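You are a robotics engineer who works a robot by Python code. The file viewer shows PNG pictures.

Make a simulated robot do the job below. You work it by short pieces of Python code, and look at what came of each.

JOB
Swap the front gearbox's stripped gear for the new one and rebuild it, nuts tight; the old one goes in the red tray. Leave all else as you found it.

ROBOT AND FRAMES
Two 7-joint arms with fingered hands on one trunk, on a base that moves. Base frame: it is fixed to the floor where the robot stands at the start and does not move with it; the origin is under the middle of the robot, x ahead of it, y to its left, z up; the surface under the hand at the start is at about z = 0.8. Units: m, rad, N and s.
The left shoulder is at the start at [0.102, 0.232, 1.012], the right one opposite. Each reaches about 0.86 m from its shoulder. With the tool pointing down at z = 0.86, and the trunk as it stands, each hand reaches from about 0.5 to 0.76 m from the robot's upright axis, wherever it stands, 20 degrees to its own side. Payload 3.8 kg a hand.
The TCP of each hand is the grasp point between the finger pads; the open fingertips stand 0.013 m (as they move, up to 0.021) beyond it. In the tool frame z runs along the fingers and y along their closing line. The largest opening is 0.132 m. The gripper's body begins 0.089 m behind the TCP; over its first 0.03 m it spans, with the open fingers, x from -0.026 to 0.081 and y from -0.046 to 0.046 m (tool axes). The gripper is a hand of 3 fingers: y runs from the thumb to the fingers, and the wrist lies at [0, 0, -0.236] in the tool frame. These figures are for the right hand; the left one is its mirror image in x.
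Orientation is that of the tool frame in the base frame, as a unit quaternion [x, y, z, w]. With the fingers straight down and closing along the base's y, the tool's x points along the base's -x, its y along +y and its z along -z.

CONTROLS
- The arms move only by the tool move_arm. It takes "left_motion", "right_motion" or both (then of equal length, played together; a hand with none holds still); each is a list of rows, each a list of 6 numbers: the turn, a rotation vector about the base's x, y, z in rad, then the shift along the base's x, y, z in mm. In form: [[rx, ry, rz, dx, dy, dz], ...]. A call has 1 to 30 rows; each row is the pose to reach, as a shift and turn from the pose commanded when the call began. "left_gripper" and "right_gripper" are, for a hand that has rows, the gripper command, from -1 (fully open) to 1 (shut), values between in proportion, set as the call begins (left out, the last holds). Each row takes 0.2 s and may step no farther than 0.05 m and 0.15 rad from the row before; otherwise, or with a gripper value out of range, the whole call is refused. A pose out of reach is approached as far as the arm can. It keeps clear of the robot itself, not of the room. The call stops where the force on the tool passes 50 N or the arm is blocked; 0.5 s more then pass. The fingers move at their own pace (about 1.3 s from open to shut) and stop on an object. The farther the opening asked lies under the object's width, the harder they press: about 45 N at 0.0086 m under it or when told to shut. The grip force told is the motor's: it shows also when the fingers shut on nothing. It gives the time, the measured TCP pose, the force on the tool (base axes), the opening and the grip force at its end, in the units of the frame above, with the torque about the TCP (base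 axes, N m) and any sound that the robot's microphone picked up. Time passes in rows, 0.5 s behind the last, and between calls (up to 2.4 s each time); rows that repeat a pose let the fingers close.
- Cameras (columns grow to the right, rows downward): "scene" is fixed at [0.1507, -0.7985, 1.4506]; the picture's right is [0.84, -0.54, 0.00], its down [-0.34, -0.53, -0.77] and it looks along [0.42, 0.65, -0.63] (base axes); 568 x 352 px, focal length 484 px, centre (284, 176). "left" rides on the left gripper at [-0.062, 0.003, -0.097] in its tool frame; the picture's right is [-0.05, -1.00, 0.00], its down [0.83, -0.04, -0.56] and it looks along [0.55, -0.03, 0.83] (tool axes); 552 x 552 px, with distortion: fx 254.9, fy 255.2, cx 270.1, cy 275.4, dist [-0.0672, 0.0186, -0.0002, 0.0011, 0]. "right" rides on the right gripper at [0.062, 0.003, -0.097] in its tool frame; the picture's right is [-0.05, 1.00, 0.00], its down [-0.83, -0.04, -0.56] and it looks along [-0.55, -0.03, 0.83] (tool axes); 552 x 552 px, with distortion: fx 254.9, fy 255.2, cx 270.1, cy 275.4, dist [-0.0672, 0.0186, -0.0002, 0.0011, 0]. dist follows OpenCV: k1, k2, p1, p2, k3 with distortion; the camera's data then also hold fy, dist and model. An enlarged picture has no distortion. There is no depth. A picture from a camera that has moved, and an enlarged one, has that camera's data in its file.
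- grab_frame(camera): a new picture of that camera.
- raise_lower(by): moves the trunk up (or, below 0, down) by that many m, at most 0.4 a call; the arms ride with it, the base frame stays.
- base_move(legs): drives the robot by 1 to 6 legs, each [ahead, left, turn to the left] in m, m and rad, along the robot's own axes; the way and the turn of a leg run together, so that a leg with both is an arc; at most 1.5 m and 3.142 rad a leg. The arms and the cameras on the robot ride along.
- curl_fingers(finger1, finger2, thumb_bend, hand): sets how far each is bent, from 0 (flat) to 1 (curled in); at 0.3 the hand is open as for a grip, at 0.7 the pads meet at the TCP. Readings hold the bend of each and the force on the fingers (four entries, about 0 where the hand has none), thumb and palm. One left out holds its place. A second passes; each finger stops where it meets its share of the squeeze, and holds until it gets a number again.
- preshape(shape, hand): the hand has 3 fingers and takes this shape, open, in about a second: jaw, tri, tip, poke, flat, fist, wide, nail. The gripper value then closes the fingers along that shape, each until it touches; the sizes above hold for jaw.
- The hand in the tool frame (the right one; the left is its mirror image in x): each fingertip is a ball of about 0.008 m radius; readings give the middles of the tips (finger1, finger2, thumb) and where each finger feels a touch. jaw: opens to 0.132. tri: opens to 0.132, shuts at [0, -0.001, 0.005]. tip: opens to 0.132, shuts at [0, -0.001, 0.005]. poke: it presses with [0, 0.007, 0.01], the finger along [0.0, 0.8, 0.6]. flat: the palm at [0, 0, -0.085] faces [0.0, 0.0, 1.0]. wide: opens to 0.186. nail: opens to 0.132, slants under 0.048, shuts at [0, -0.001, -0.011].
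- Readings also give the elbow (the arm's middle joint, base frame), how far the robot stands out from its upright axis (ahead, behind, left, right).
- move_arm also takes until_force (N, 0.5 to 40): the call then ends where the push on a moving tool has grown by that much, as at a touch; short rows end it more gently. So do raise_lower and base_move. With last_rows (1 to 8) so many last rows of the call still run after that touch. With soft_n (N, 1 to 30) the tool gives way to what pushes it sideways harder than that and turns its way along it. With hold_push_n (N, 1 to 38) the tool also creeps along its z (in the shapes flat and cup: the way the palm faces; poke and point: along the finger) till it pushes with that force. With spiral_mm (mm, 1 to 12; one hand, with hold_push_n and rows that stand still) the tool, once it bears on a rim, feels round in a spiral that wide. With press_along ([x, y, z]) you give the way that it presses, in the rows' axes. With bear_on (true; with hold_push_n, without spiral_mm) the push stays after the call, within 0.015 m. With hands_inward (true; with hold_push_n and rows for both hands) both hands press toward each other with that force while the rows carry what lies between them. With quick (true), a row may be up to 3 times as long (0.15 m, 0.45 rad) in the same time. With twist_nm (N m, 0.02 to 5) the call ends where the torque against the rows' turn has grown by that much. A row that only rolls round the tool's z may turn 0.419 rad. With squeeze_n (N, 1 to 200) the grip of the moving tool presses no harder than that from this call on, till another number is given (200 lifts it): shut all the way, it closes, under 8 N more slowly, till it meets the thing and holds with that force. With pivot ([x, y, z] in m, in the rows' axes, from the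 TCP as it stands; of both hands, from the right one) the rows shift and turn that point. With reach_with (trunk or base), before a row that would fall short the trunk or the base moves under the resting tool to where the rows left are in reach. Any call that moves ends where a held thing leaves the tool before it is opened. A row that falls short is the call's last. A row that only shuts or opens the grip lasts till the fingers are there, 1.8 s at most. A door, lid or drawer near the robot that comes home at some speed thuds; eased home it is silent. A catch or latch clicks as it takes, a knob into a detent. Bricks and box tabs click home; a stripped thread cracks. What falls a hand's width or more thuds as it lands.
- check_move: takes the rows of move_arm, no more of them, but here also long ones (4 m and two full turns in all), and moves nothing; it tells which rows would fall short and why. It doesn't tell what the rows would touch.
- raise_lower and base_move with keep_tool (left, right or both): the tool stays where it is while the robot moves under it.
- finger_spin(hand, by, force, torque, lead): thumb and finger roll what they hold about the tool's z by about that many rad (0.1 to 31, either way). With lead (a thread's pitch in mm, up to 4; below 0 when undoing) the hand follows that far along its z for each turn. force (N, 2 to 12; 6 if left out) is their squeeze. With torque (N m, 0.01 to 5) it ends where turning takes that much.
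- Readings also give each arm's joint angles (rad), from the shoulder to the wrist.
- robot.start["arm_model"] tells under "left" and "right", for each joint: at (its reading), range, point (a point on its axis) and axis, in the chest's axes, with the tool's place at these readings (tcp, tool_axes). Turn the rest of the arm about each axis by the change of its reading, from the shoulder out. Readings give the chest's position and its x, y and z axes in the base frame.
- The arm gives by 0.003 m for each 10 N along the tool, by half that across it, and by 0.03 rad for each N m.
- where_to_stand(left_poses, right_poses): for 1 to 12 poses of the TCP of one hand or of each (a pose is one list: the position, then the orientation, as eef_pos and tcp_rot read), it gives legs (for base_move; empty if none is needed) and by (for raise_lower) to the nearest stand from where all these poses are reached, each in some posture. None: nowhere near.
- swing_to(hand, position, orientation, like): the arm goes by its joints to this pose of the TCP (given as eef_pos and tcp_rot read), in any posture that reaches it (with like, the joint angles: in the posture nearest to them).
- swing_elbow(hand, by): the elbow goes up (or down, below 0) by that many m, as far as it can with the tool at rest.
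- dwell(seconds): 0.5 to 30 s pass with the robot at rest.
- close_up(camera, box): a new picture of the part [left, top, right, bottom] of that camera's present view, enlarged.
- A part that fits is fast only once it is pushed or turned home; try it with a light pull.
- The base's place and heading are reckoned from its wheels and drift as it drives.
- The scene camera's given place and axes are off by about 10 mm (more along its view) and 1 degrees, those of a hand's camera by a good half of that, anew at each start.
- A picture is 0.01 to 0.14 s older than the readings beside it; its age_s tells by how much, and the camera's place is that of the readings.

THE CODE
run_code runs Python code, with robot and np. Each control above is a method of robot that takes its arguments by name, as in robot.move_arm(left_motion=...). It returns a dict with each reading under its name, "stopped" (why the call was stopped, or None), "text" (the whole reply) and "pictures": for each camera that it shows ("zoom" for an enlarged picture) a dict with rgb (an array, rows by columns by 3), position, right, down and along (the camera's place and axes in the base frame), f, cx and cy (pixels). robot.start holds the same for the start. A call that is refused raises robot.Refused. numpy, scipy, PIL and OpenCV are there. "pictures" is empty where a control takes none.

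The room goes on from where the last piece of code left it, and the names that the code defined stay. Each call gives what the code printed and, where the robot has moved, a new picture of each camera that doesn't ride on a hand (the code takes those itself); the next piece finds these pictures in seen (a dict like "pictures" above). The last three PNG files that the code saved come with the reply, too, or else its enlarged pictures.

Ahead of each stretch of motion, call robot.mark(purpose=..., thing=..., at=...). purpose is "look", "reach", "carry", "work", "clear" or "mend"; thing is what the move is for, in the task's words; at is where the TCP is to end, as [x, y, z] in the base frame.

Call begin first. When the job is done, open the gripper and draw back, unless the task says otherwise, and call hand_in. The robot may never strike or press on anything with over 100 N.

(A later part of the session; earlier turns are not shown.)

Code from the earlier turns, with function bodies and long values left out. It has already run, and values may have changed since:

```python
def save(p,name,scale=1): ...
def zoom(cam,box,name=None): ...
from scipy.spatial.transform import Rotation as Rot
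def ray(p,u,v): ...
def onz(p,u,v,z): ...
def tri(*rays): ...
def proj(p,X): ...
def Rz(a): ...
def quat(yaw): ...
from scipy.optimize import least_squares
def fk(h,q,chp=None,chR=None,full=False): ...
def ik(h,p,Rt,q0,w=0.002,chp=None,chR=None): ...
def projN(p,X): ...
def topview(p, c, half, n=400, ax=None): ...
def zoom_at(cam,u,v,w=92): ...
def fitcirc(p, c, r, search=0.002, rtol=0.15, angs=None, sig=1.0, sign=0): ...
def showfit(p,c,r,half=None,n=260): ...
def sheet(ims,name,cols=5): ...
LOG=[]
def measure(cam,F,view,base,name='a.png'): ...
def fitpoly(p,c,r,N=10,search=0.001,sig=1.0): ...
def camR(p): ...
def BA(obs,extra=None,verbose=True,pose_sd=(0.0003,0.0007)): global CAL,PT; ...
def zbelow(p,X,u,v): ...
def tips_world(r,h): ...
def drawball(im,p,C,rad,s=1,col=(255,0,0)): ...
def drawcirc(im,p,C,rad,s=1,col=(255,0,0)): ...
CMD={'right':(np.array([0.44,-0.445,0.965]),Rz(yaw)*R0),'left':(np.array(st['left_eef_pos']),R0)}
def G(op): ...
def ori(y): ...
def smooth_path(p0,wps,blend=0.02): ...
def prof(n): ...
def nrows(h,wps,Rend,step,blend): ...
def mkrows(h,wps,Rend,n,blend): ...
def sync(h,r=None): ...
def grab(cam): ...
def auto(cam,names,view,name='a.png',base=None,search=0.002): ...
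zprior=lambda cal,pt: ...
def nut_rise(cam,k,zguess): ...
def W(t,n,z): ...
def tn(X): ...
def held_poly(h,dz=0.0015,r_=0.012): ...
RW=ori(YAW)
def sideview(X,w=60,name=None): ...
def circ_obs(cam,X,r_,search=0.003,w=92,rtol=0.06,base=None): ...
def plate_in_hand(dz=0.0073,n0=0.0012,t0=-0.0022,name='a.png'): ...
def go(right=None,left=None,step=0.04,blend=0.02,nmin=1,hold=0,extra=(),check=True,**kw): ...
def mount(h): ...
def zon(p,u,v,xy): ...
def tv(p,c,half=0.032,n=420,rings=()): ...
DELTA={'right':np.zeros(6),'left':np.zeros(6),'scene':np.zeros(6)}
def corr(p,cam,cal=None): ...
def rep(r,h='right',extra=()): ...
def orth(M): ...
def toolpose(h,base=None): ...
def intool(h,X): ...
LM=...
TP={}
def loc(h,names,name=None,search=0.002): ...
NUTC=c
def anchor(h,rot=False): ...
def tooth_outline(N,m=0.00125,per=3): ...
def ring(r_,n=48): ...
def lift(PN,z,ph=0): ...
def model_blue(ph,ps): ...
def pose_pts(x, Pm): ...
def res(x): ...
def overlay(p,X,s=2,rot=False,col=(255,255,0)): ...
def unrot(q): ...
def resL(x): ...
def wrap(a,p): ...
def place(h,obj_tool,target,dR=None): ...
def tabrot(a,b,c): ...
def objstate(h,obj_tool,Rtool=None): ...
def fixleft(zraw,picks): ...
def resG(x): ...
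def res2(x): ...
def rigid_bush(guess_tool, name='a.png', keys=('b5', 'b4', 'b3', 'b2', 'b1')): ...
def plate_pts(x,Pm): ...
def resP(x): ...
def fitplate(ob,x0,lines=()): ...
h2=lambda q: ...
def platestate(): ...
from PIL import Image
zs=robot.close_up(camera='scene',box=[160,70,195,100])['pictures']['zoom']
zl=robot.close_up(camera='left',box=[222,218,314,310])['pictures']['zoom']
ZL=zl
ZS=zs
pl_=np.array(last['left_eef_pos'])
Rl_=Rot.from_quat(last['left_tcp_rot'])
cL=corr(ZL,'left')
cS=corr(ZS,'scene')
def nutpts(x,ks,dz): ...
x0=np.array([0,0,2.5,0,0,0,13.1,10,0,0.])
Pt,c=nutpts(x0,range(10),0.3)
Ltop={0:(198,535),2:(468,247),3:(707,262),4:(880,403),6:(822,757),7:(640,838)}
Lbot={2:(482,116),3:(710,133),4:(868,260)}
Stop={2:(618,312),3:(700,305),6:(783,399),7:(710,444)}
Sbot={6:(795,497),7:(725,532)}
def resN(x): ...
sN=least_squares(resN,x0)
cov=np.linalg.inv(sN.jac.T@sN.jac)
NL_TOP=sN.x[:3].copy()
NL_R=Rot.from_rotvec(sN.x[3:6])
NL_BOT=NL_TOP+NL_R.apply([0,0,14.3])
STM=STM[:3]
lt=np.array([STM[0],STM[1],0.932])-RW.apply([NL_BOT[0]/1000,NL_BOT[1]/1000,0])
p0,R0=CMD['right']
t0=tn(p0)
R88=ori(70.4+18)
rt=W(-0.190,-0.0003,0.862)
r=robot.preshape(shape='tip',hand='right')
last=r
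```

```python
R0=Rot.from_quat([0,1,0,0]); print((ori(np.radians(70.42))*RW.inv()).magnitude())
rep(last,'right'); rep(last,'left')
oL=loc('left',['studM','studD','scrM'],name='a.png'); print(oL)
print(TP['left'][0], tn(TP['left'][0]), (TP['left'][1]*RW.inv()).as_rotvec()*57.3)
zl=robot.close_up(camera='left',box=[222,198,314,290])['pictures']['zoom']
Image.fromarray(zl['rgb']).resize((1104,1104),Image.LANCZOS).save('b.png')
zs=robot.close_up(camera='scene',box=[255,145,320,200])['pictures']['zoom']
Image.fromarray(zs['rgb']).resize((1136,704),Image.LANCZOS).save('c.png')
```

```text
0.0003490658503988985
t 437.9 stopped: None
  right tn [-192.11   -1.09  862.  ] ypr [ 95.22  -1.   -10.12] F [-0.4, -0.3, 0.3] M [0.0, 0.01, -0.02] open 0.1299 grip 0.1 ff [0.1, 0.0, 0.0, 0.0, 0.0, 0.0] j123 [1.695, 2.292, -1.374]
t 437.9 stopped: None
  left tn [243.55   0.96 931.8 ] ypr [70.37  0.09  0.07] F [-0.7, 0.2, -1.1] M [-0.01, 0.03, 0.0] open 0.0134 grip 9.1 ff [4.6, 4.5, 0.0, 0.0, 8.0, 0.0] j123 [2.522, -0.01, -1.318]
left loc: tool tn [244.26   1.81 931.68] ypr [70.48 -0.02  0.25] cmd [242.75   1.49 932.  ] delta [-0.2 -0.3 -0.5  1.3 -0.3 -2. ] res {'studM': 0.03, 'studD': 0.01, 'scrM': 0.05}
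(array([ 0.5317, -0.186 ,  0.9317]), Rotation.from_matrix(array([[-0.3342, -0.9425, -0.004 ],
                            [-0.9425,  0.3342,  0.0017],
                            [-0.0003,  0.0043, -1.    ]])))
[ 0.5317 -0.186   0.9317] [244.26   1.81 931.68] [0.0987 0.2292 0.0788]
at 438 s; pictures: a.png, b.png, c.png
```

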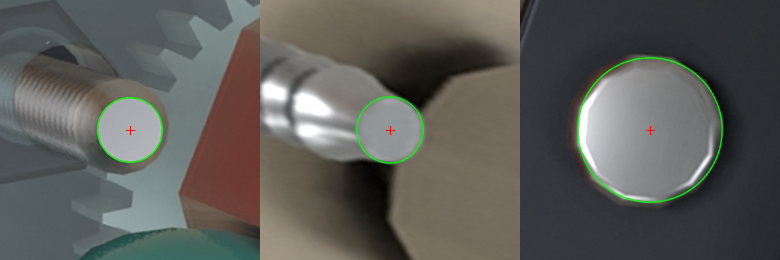

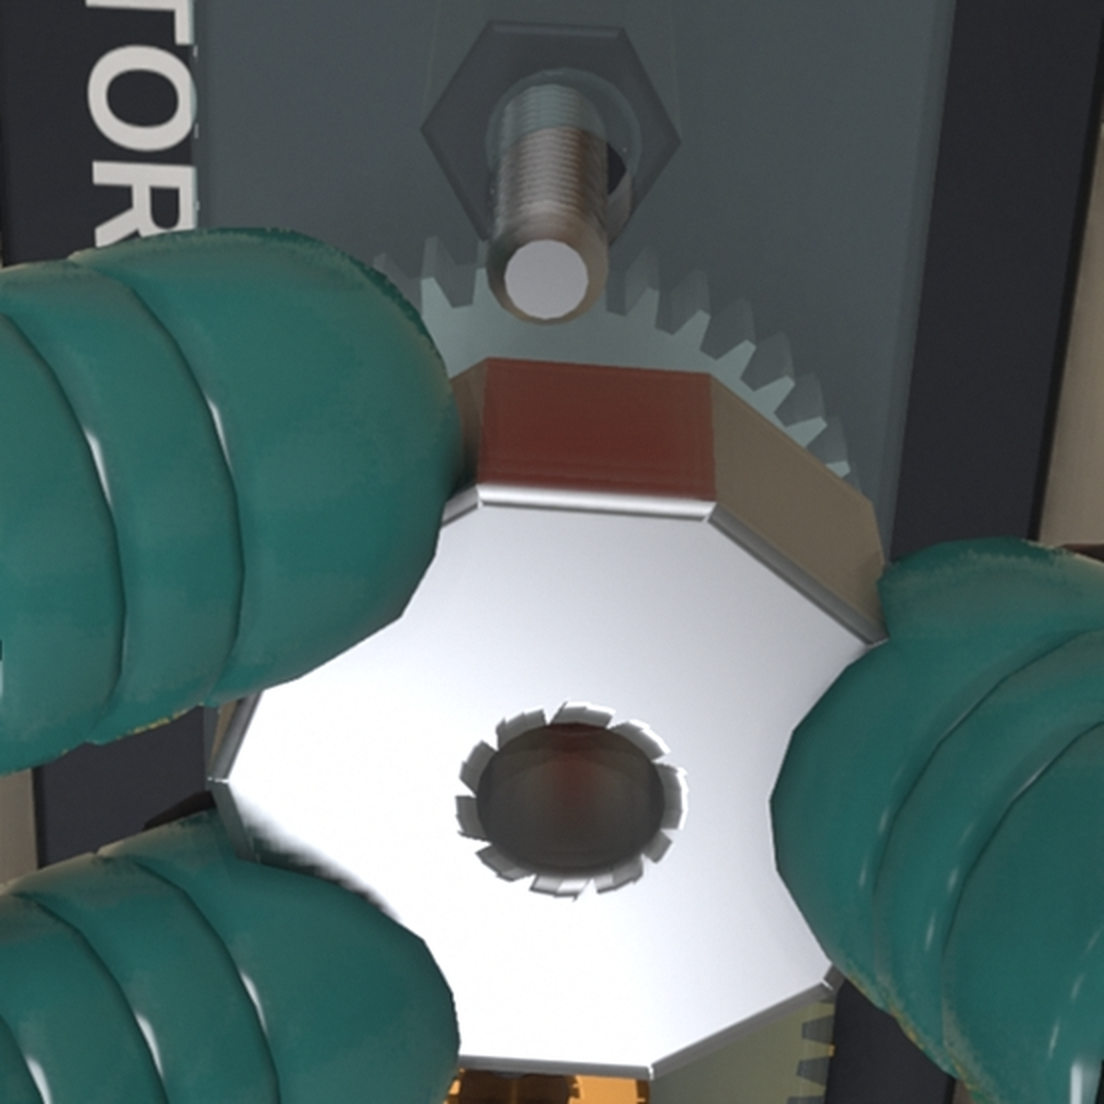

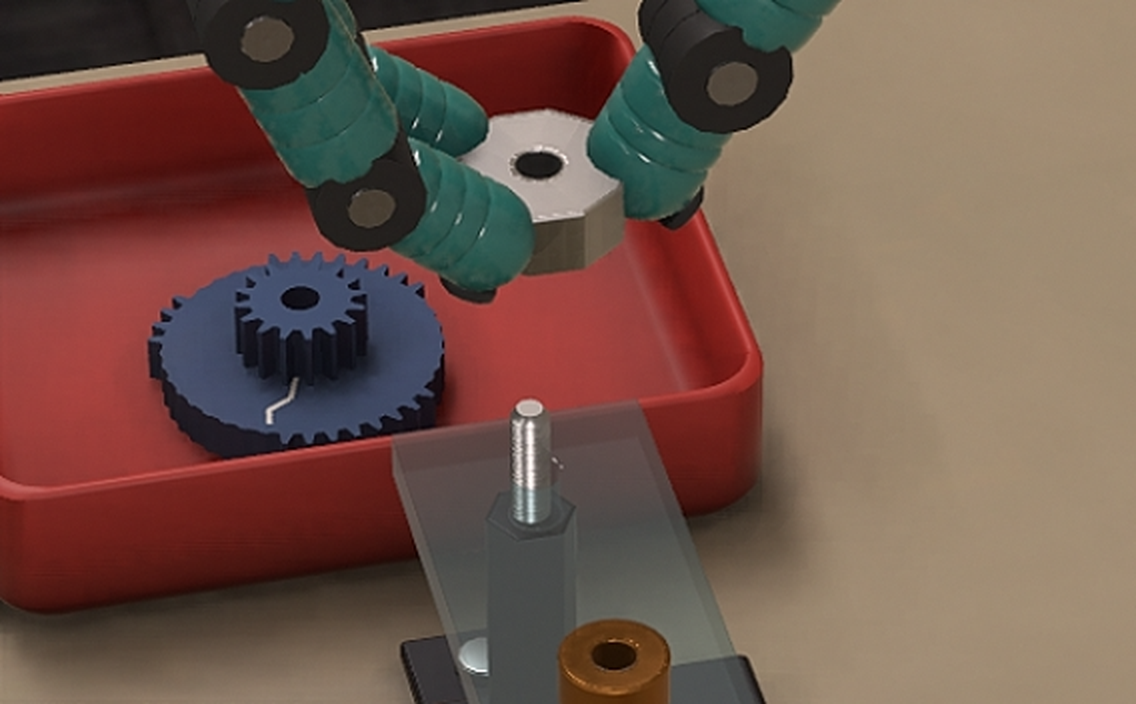

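```python
cL=corr(zl,'left'); cS=corr(zs,'scene')
def hp(u,v): return ((u-0.5)/2,(v-0.5)/2)
A=tri(ray(cL,*hp(571,800)),ray(cS,*hp(540,164))); B=tri(ray(cL,*hp(546,280)),ray(cS,*hp(529,408)))
print(A,B)
A=np.array(A[0] if isinstance(A,tuple) else A); B=np.array(B[0] if isinstance(B,tuple) else B)
print('nut top',tn(A),'stud',tn(B),'in tool',intool('left',A))
pl_,Rl_=TP['left']
Ltop={0:(211,777),2:(479,487),3:(715,501),4:(888,641),6:(831,994),7:(650,1078)}
Lbot={2:(487,358),3:(711,374),4:(872,503)}
Stop={3:(551,110),2:(500,118),6:(623,182),7:(584,216)}
Sbot={6:(623,240),7:(585,268)}
def resN(x):
    o=[]
    for dct,dz,cam,off in [(Ltop,0.35,cL,(0,0)),(Lbot,x[7],cL,(0,0)),(Stop,0.35,cS,x[8:10]),(Sbot,x[7],cS,x[8:10])]:
        P,c=nutpts(x,list(dct),dz)
        for X,uv in zip(P,dct.values()):
            o+=list((np.array(proj(cam,X))*2+0.5+np.array(off)-uv)/(3 if cam is cL else 1.5))
    P,c=nutpts(x,[0],0)
    o+=list((np.array(proj(cL,c))*2+0.5-(571,800))/2); o+=list((np.array(proj(cS,c))*2+0.5+x[8:10]-(540,164))/1)
    o+=[(x[6]-13.14)/0.1]
    o+=list((np.array(proj(cS,STM))*2+0.5+x[8:10]-(529,408))/1)
    return np.array(o)
sN=least_squares(resN,x0); print(np.round(sN.x,3),'tilt deg',np.degrees(sN.x[3:6])); print(np.round(sN.fun,1))
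NL_TOP=sN.x[:3].copy(); NL_R=Rot.from_rotvec(sN.x[3:6]); NL_BOT=NL_TOP+NL_R.apply([0,0,14.3]); print(NL_BOT)
print('top',tn(pl_+Rl_.apply(NL_TOP/1000)),'bottom',tn(pl_+Rl_.apply(NL_BOT/1000)),'stud',tn(STM))
# right: DRUM nut
g=grab('right'); uv=proj(corr(g,'right') if 'corr' not in g else g,np.array(NUTC)); print(uv)
zr=robot.close_up(camera='right',box=[225,185,317,277])['pictures']['zoom']
Image.fromarray(zr['rgb']).resize((1104,1104),Image.LANCZOS).save('b.png')
cR=corr(zr,'right')
fp=fitpoly(cR,np.array(NUTC),0.0122,search=0.003); print(fp)
```

```text
(array([ 0.5311, -0.1876,  0.9315]), [0.0001830393610423673, 0.0001830393610423744]) (array([ 0.5299, -0.1857,  0.8862]), [6.468873260908448e-05, 6.468873260913399e-05])
nut top [242.59   1.7  931.55] stud [243.98   0.01 886.2 ] in tool [1.67 0.11 0.13]
[ 1.561  0.326 -0.343  0.017 -0.024  0.026 12.922 10.238  2.668  1.665] tilt deg [ 0.9893 -1.3632  1.496 ]
[-0.5 -1.2 -0.2 -1.1  0.3  0.3  0.2 -1.1  1.  -1.1  0.2 -0.4  1.3  0.1  0.   0.5 -0.2  0.6 -0.6 -0.3 -3.  -0.6 -0.2  3.4  0.5 -1.6  0.3  1.   0.5
  0.1 -0.5  2.6 -0.3 -1.  -2.2  1.9 -0.4]
[ 1.2243  0.0752 13.951 ]
top [242.7    1.49 932.02] bottom [243.04   1.68 917.72] stud [244.1  -0.  886.5]
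[270.1588 231.9619]
(array([ 0.3841, -0.5943,  0.8145]), np.float64(0.011666497945616134), np.float64(0.21638017579147684), np.float64(11.914739117411745))
at 438 s; pictures: b.png
```

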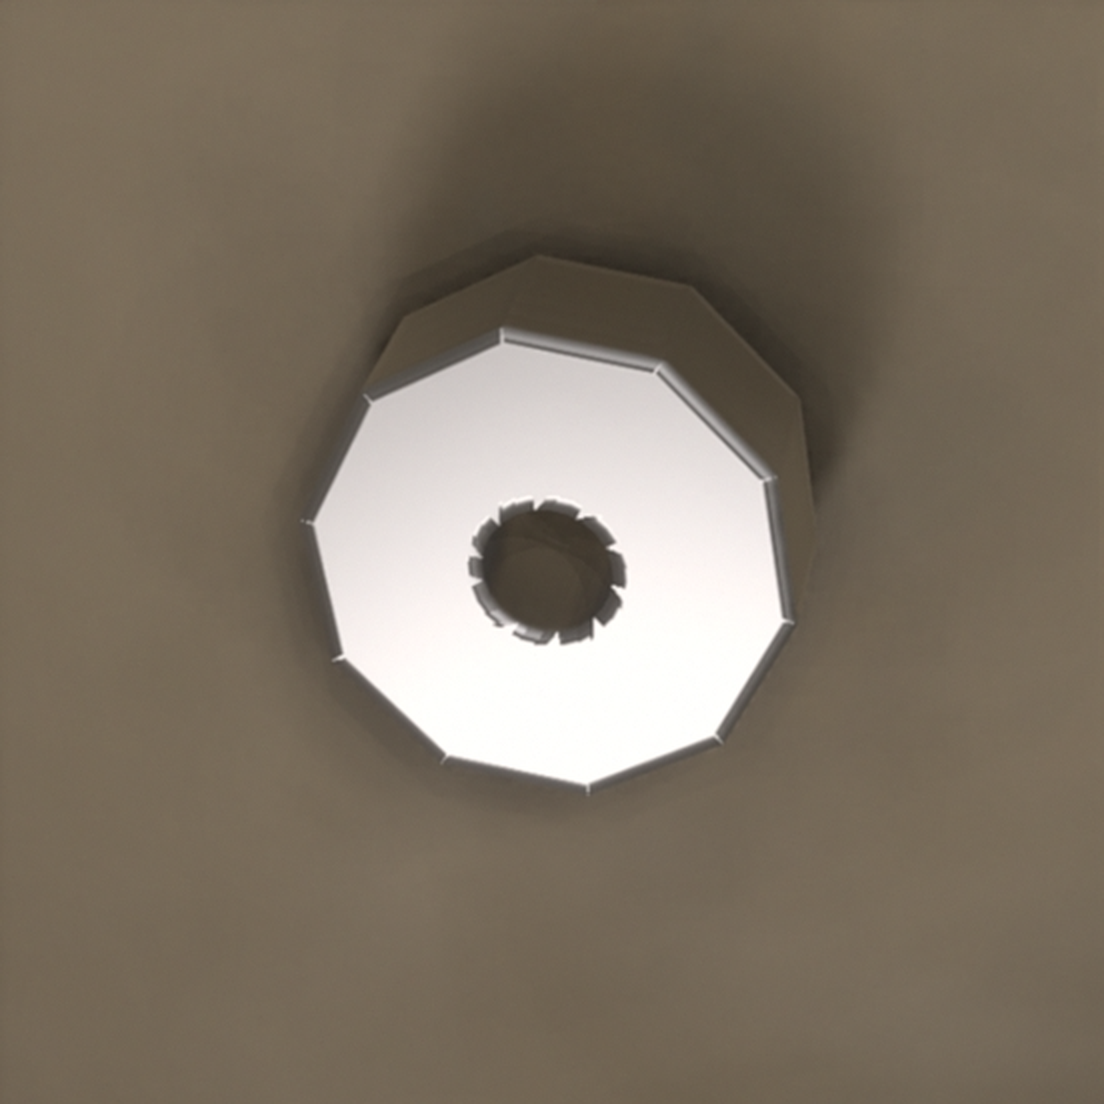

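```python
cs=[(503,335),(658,370),(770,480),(789,622),(719,740),(588,789),(445,757),(340,657),(310,521),(368,400)]
for zt in (0.8135,0.8145):
    P=np.array([onz(cR,*hp(*c_),zt) for c_ in cs]); C_=P.mean(0); rad=np.linalg.norm(P-C_,axis=1)
    ang=np.degrees(np.arctan2((P-C_)[:,1],(P-C_)[:,0]))%36
    print(zt,tn(C_),np.round(rad.mean()*1000,2),np.round(ang,1))
corner=np.median(ang)
# thumb direction = tool -y = heading yaw-90 ; want it on a corner
cands=[corner+90+36*k for k in range(-3,4)]; yawN=min(cands,key=lambda a:abs(a-95)); print(yawN)
print('right cmd',tn(CMD['right'][0]),'reading',tn(np.array(last['right_eef_pos'])),'toolpose',tn(toolpose('right')[0]), DELTA)
```

```text
0.8135 [-189.42   -0.62  813.5 ] 12.62 [30.5 30.6 30.5 30.6 30.3 30.4 30.2 30.1 30.  30.9]
0.8145 [-189.94   -0.6   814.5 ] 12.52 [30.5 30.6 30.5 30.6 30.3 30.4 30.2 30.1 30.  30.9]
84.42260156768188
right cmd [-190.    -0.3  862. ] reading [-192.11   -1.09  862.  ] toolpose [-192.4    -1.57  861.4 ] {'right': array([0., 0., 0., 0., 0., 0.]), 'left': array([-0.0002, -0.0003, -0.0005,  0.0013, -0.0003, -0.002 ]), 'scene': array([0., 0., 0., 0., 0., 0.])}
at 438 s; pictures: none, as the robot has not moved
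```

```python
tl=tn(CMD['left'][0])
lt=W((tl[0]+0.9)/1000,(tl[1]-1.5)/1000,0.9045)
RN=ori(np.radians(yawN))
rt=W(-0.1893,-0.0003,0.8162)
robot.mark(purpose='reach',thing='DRUM nut (right hand); MOTOR nut down to its stud (left hand)',at=[float(x) for x in rt])
r=go(right=dict(p=[W(-0.1893,-0.0003,0.835),rt],R=RN,op=0.038),left=dict(p=[lt],R=RW),nmin=8,blend=0.005,until_force=5)
oL=loc('left',['studD','scrM'],name='d.png')
zl=robot.close_up(camera='left',box=[222,218,314,310])['pictures']['zoom']
zs=robot.close_up(camera='scene',box=[262,160,312,200])['pictures']['zoom']
zr=robot.close_up(camera='right',box=[215,200,335,320])['pictures']['zoom']
Image.fromarray(zl['rgb']).resize((1104,1104),Image.LANCZOS).save('a.png')
Image.fromarray(zs['rgb']).resize((1136,704),Image.LANCZOS).save('b.png')
Image.fromarray(zr['rgb']).resize((1104,1104),Image.LANCZOS).save('c.png')
```

```text
t 440.4 stopped: None
  right tn [-191.44   -0.69  815.9 ] ypr [84.32  0.25  0.07] F [0.3, 0.7, 0.1] M [-0.01, 0.01, 0.02] open 0.0382 grip 0.0 ff [0.0, 0.1, 0.0, 0.0, 0.0, 0.0] j123 [1.587, 2.149, -1.346]
  left tn [242.55   1.43 904.3 ] ypr [70.37 -0.07  0.09] F [0.2, -0.4, -0.4] M [0.0, 0.03, -0.01] open 0.013 grip 10.0 ff [4.2, 4.1, 0.1, 0.0, 7.2, 0.0] j123 [2.463, 0.038, -1.33]
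left loc: tool tn [244.32   1.13 903.44] ypr [70.52 -0.01  0.27] cmd [243.65  -0.01 904.5 ] delta [ 0.1  0.2  0.8  0.2  0.5 -1.2] res {'studD': 0.02, 'scrM': 0.02}
at 440 s; pictures: scene, a.png, b.png, c.png
```

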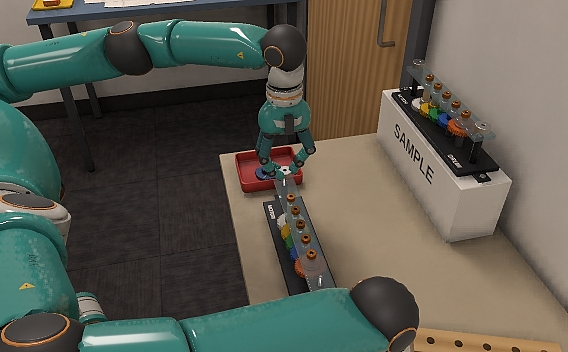

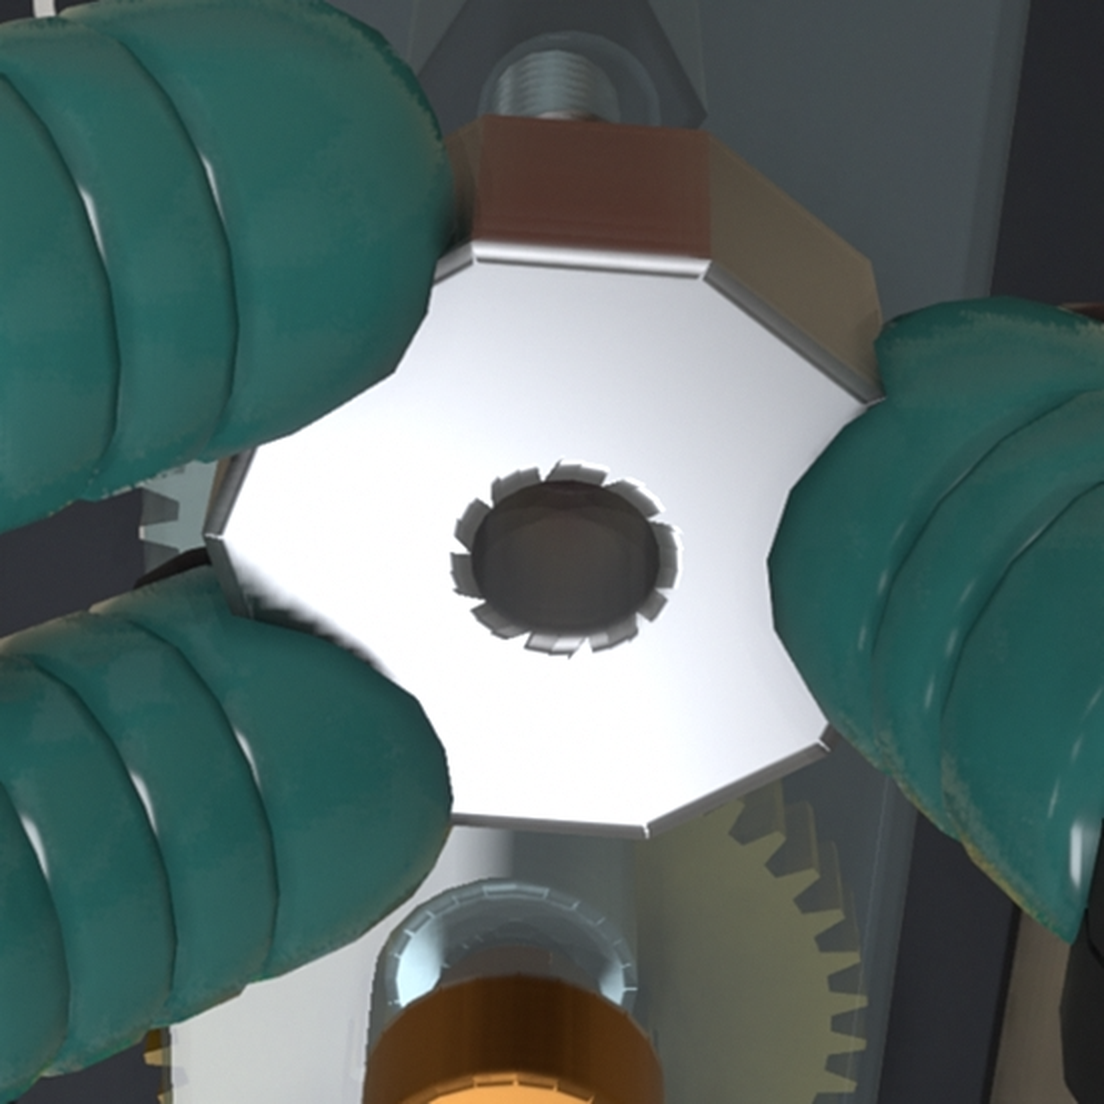

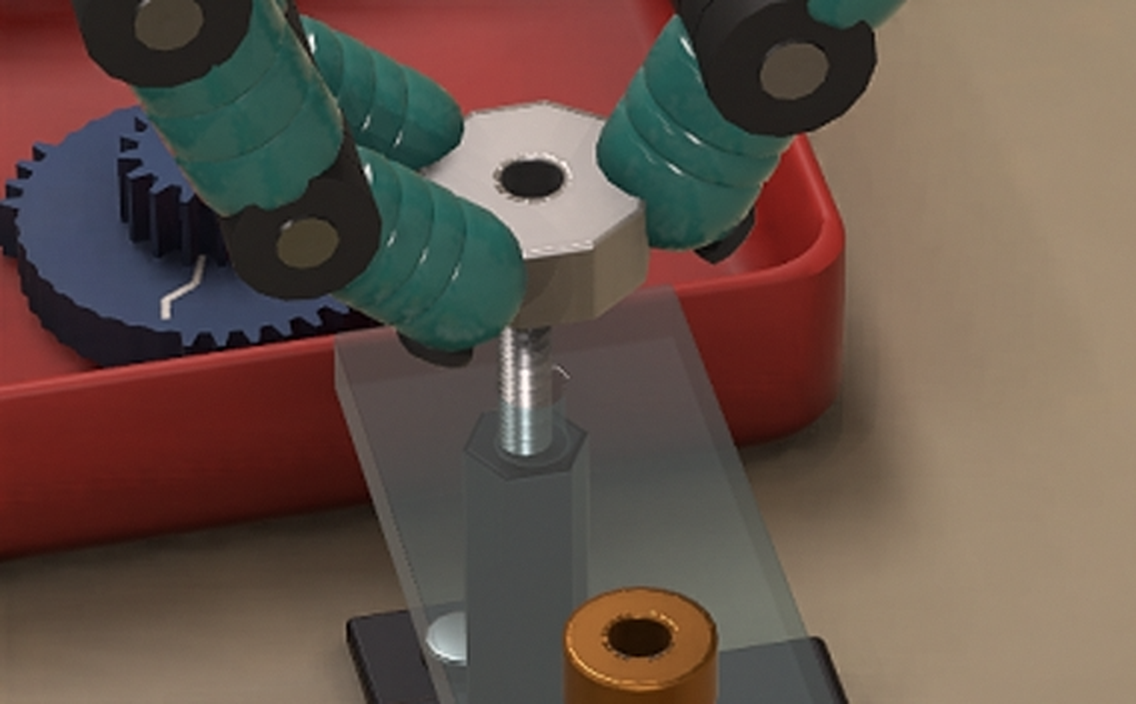

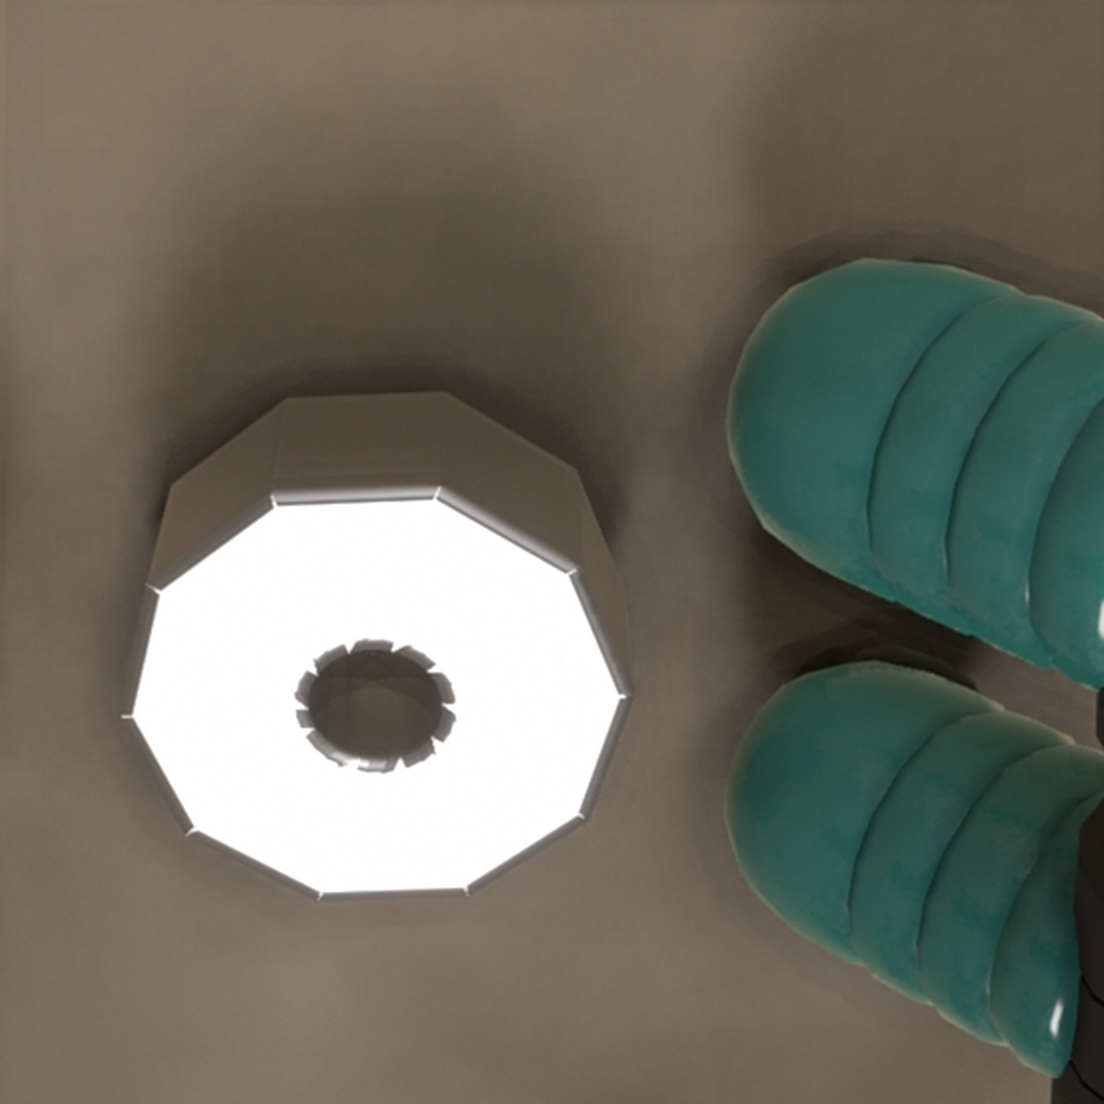

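```python
cL=corr(zl,'left'); cS=corr(zs,'scene'); cR=corr(zr,'right')
A=tri(ray(cL,*hp(566,557)),ray(cS,*hp(533,178))); print(tn(A[0]),A[1],intool('left',A[0]))
# stud base in both views (post top z=0.866)
for z_ in (0.866,0.8865,0.903): print(z_, np.array(proj(cS,np.r_[STM[:2],z_]))*2+0.5, np.array(proj(cL,np.r_[STM[:2],z_]))*2+0.5)
cs=[(274,498),(438,492),(573,572),(623,696),(582,817),(467,891),(320,895),(190,831),(129,716),(156,589)]
for zt in (0.813,0.814,0.815):
    P=np.array([onz(cR,*hp(*c_),zt) for c_ in cs]); C_=P.mean(0); rad=np.linalg.norm(P-C_,axis=1)
    print(zt,tn(C_),np.round(rad.mean()*1000,2),intool('right',C_))
```

```text
[242.66   0.86 903.16] [0.00019677820017533634, 0.00019677820017515013] [1.66 0.27 0.29]
0.866 [524.1011 441.2007] [559.7164 105.0621]
0.8865 [521.9724 293.9853] [554.5933 309.3587]
0.903 [520.2149 172.4411] [549.3024 520.35  ]
0.813 [-187.26   -1.26  813.  ] 12.76 [309.73   9.75  68.43]
0.814 [-187.93   -1.19  814.  ] 12.63 [310.42   9.51  67.46]
0.815 [-188.61   -1.13  815.  ] 12.5 [311.1    9.28  66.49]
at 440 s; pictures: none, as the robot has not moved
```

```python
tl=tn(CMD['left'][0])
a_=W((tl[0]+0.9)/1000,(tl[1]-0.9)/1000,0.9032); b_=W((tl[0]+0.9)/1000,(tl[1]-0.9)/1000,0.8915)
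robot.mark(purpose='carry',thing='MOTOR nut',at=[float(x) for x in b_])
r=go(left=dict(p=[a_,b_],R=RW),step=0.0015,blend=0.0005,nmin=8,until_force=3)
zl=robot.close_up(camera='left',box=[222,218,314,310])['pictures']['zoom']
zs=robot.close_up(camera='scene',box=[262,160,312,200])['pictures']['zoom']
Image.fromarray(zl['rgb']).resize((1104,1104),Image.LANCZOS).save('a.png')
Image.fromarray(zs['rgb']).resize((1136,704),Image.LANCZOS).save('b.png')
print(tn(CMD['left'][0]))
```

```text
t 443.3 stopped: None
  left tn [244.63   1.01 891.9 ] ypr [70.46  0.09  0.07] F [0.2, -0.5, 1.2] M [-0.03, 0.08, 0.03] open 0.0129 grip 10.2 ff [5.1, 4.7, 0.0, 0.1, 9.2, 0.1] j123 [2.436, 0.061, -1.337]
[244.55  -0.91 891.5 ]
at 443 s; pictures: scene, a.png, b.png
```

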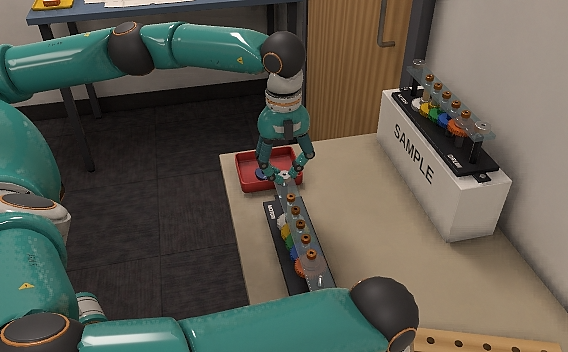

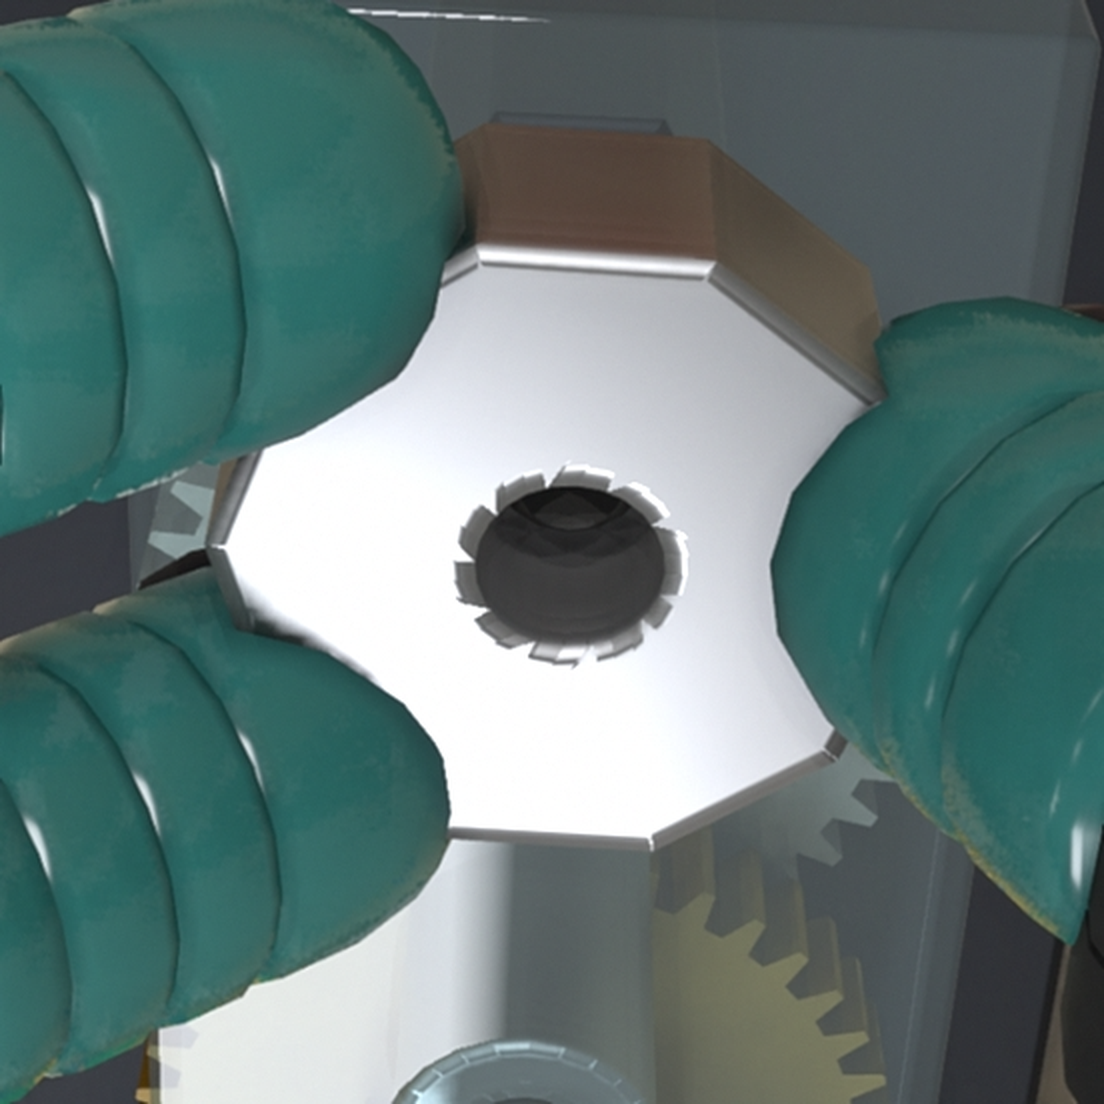

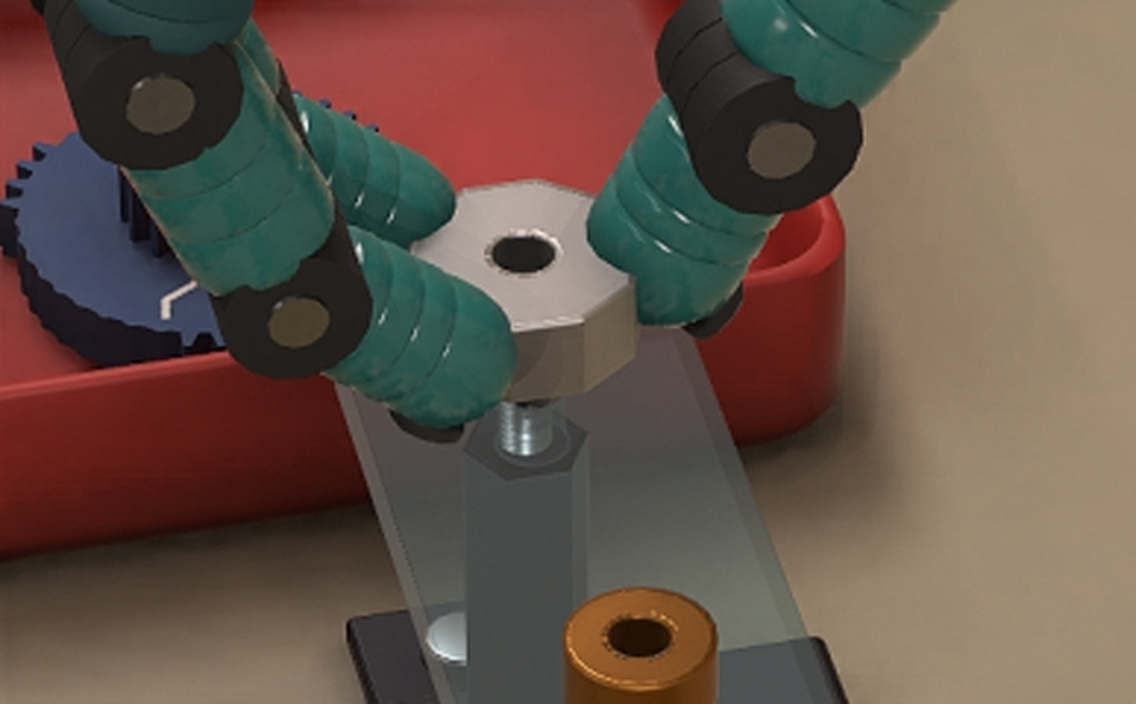

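```python
robot.mark(purpose='work',thing='MOTOR nut',at=[float(STM[0]),float(STM[1]),0.8895])
r=robot.finger_spin(hand='left',by=6.3,force=8,lead=1.0); last=r; LOG.append(r)
rep(r,'left'); print([x for x in r['text'].split('\n') if any(s in x for s in ('roll','stroke','stop','sound','allow'))], r['left_joint angles'])
CMD['left']=(np.array(r['left_eef_pos']),Rot.from_quat(r['left_tcp_rot']))
zl=robot.close_up(camera='left',box=[222,218,314,310])['pictures']['zoom']
zs=robot.close_up(camera='scene',box=[262,160,312,200])['pictures']['zoom']
Image.fromarray(zl['rgb']).resize((1104,1104),Image.LANCZOS).save('a.png')
Image.fromarray(zs['rgb']).resize((1136,704),Image.LANCZOS).save('b.png')
```

```text
t 462.0 stopped: None
  left tn [244.44  -0.41 890.4 ] ypr [-110.36    0.38   -0.15] F [1.2, -0.4, 0.3] M [0.04, -0.02, 0.01] open 0.0208 grip 0.0 ff [0.0, 0.1, 0.1, 0.0, 0.0, 0.0] j123 [2.417, 0.047, -1.272]
  > fingers rolled: 6.301
  > strokes: 3
['fingers rolled: 6.301', 'strokes: 3'] [2.417, 0.047, -1.272, 0.6, -1.449, 1.717, -2.412]
at 462 s; pictures: scene, a.png, b.png
```

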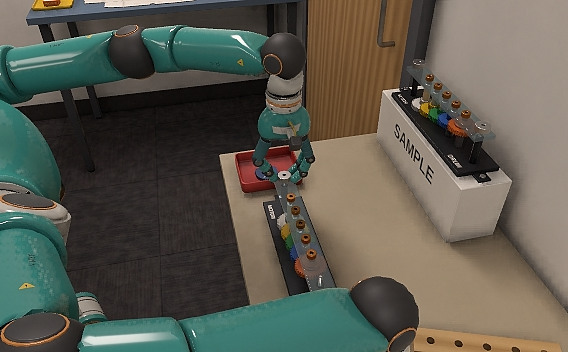

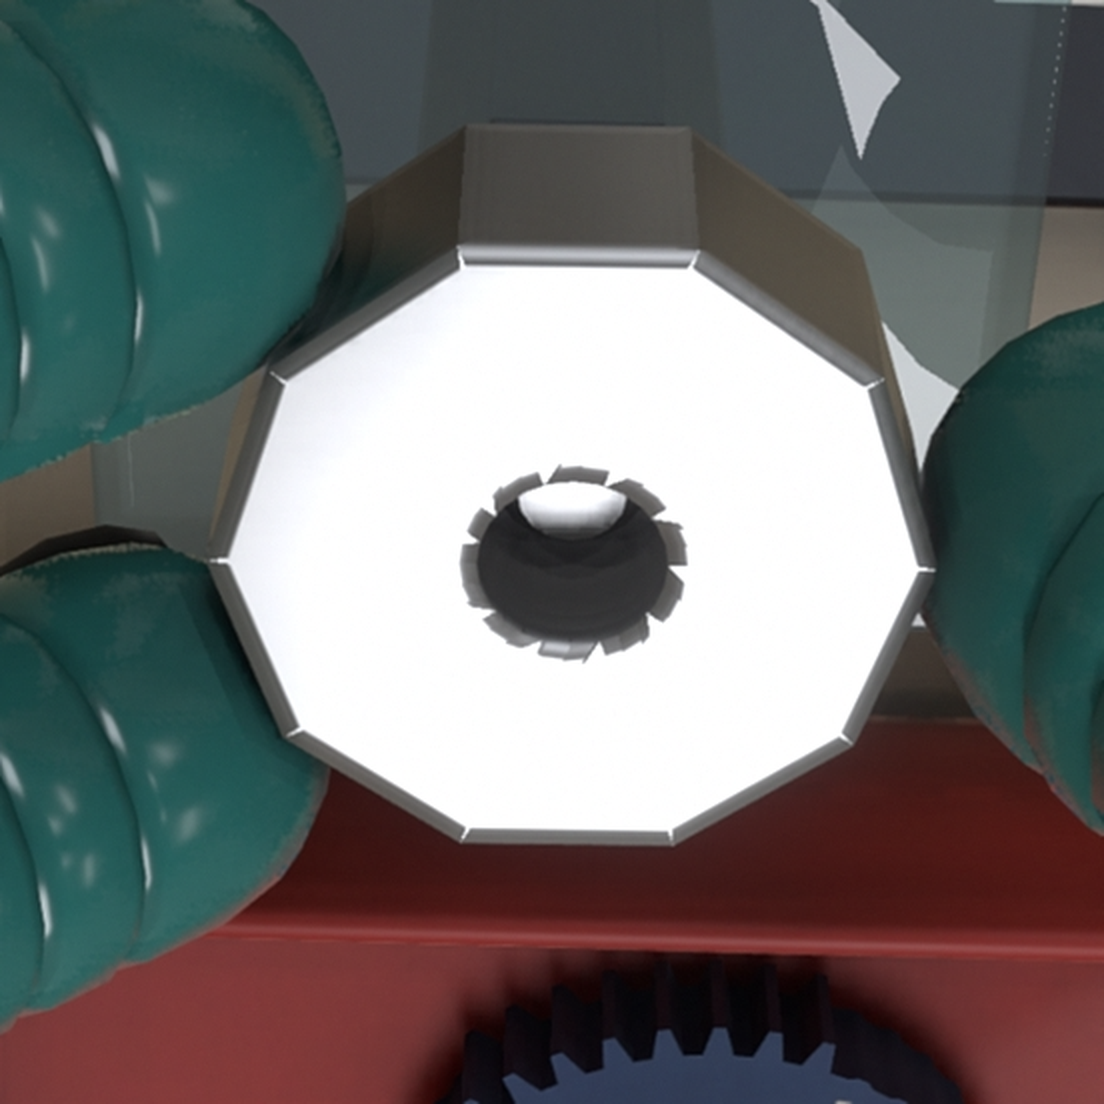

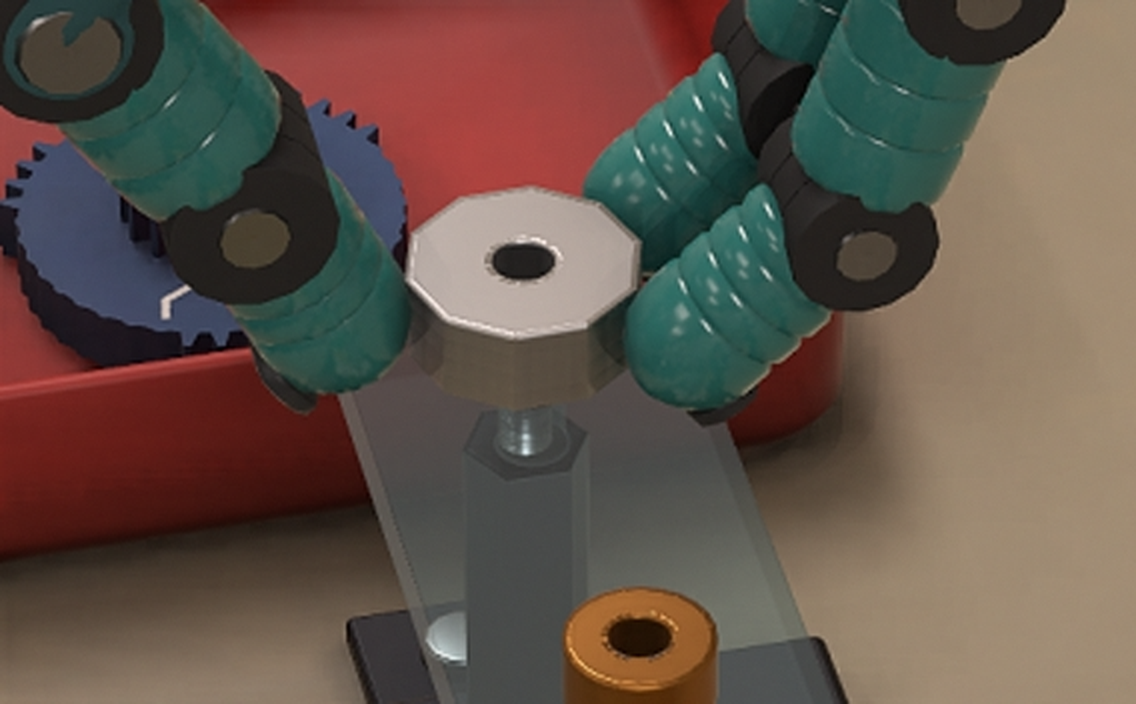

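```python
robot.mark(purpose='work',thing='MOTOR nut',at=[float(STM[0]),float(STM[1]),0.889])
r=robot.finger_spin(hand='left',by=25,force=8,lead=0.45,torque=0.12); last=r; LOG.append(r)
rep(r,'left'); print([x for x in r['text'].split('\n') if any(s in x for s in ('roll','stroke','stop','sound','allow'))], r['left_joint angles'])
CMD['left']=(np.array(r['left_eef_pos']),Rot.from_quat(r['left_tcp_rot']))
zl=robot.close_up(camera='left',box=[222,218,314,310])['pictures']['zoom']
zs=robot.close_up(camera='scene',box=[262,160,312,200])['pictures']['zoom']
Image.fromarray(zl['rgb']).resize((1104,1104),Image.LANCZOS).save('a.png')
Image.fromarray(zs['rgb']).resize((1136,704),Image.LANCZOS).save('b.png')
```

```text
t 529.6 stopped: None
  left tn [244.46  -0.95 887.3 ] ypr [-120.67    0.14    0.21] F [-0.1, 0.5, 0.7] M [0.02, -0.04, 0.06] open 0.0239 grip 0.1 ff [0.3, 0.1, 0.1, 0.0, 0.0, 0.0] j123 [2.409, 0.059, -1.278]
  > fingers rolled: 19.024
  > strokes: 7
['fingers rolled: 19.024', 'strokes: 7'] [2.409, 0.059, -1.278, 0.632, -1.449, 1.705, -2.574]
at 530 s; pictures: scene, a.png, b.png
```

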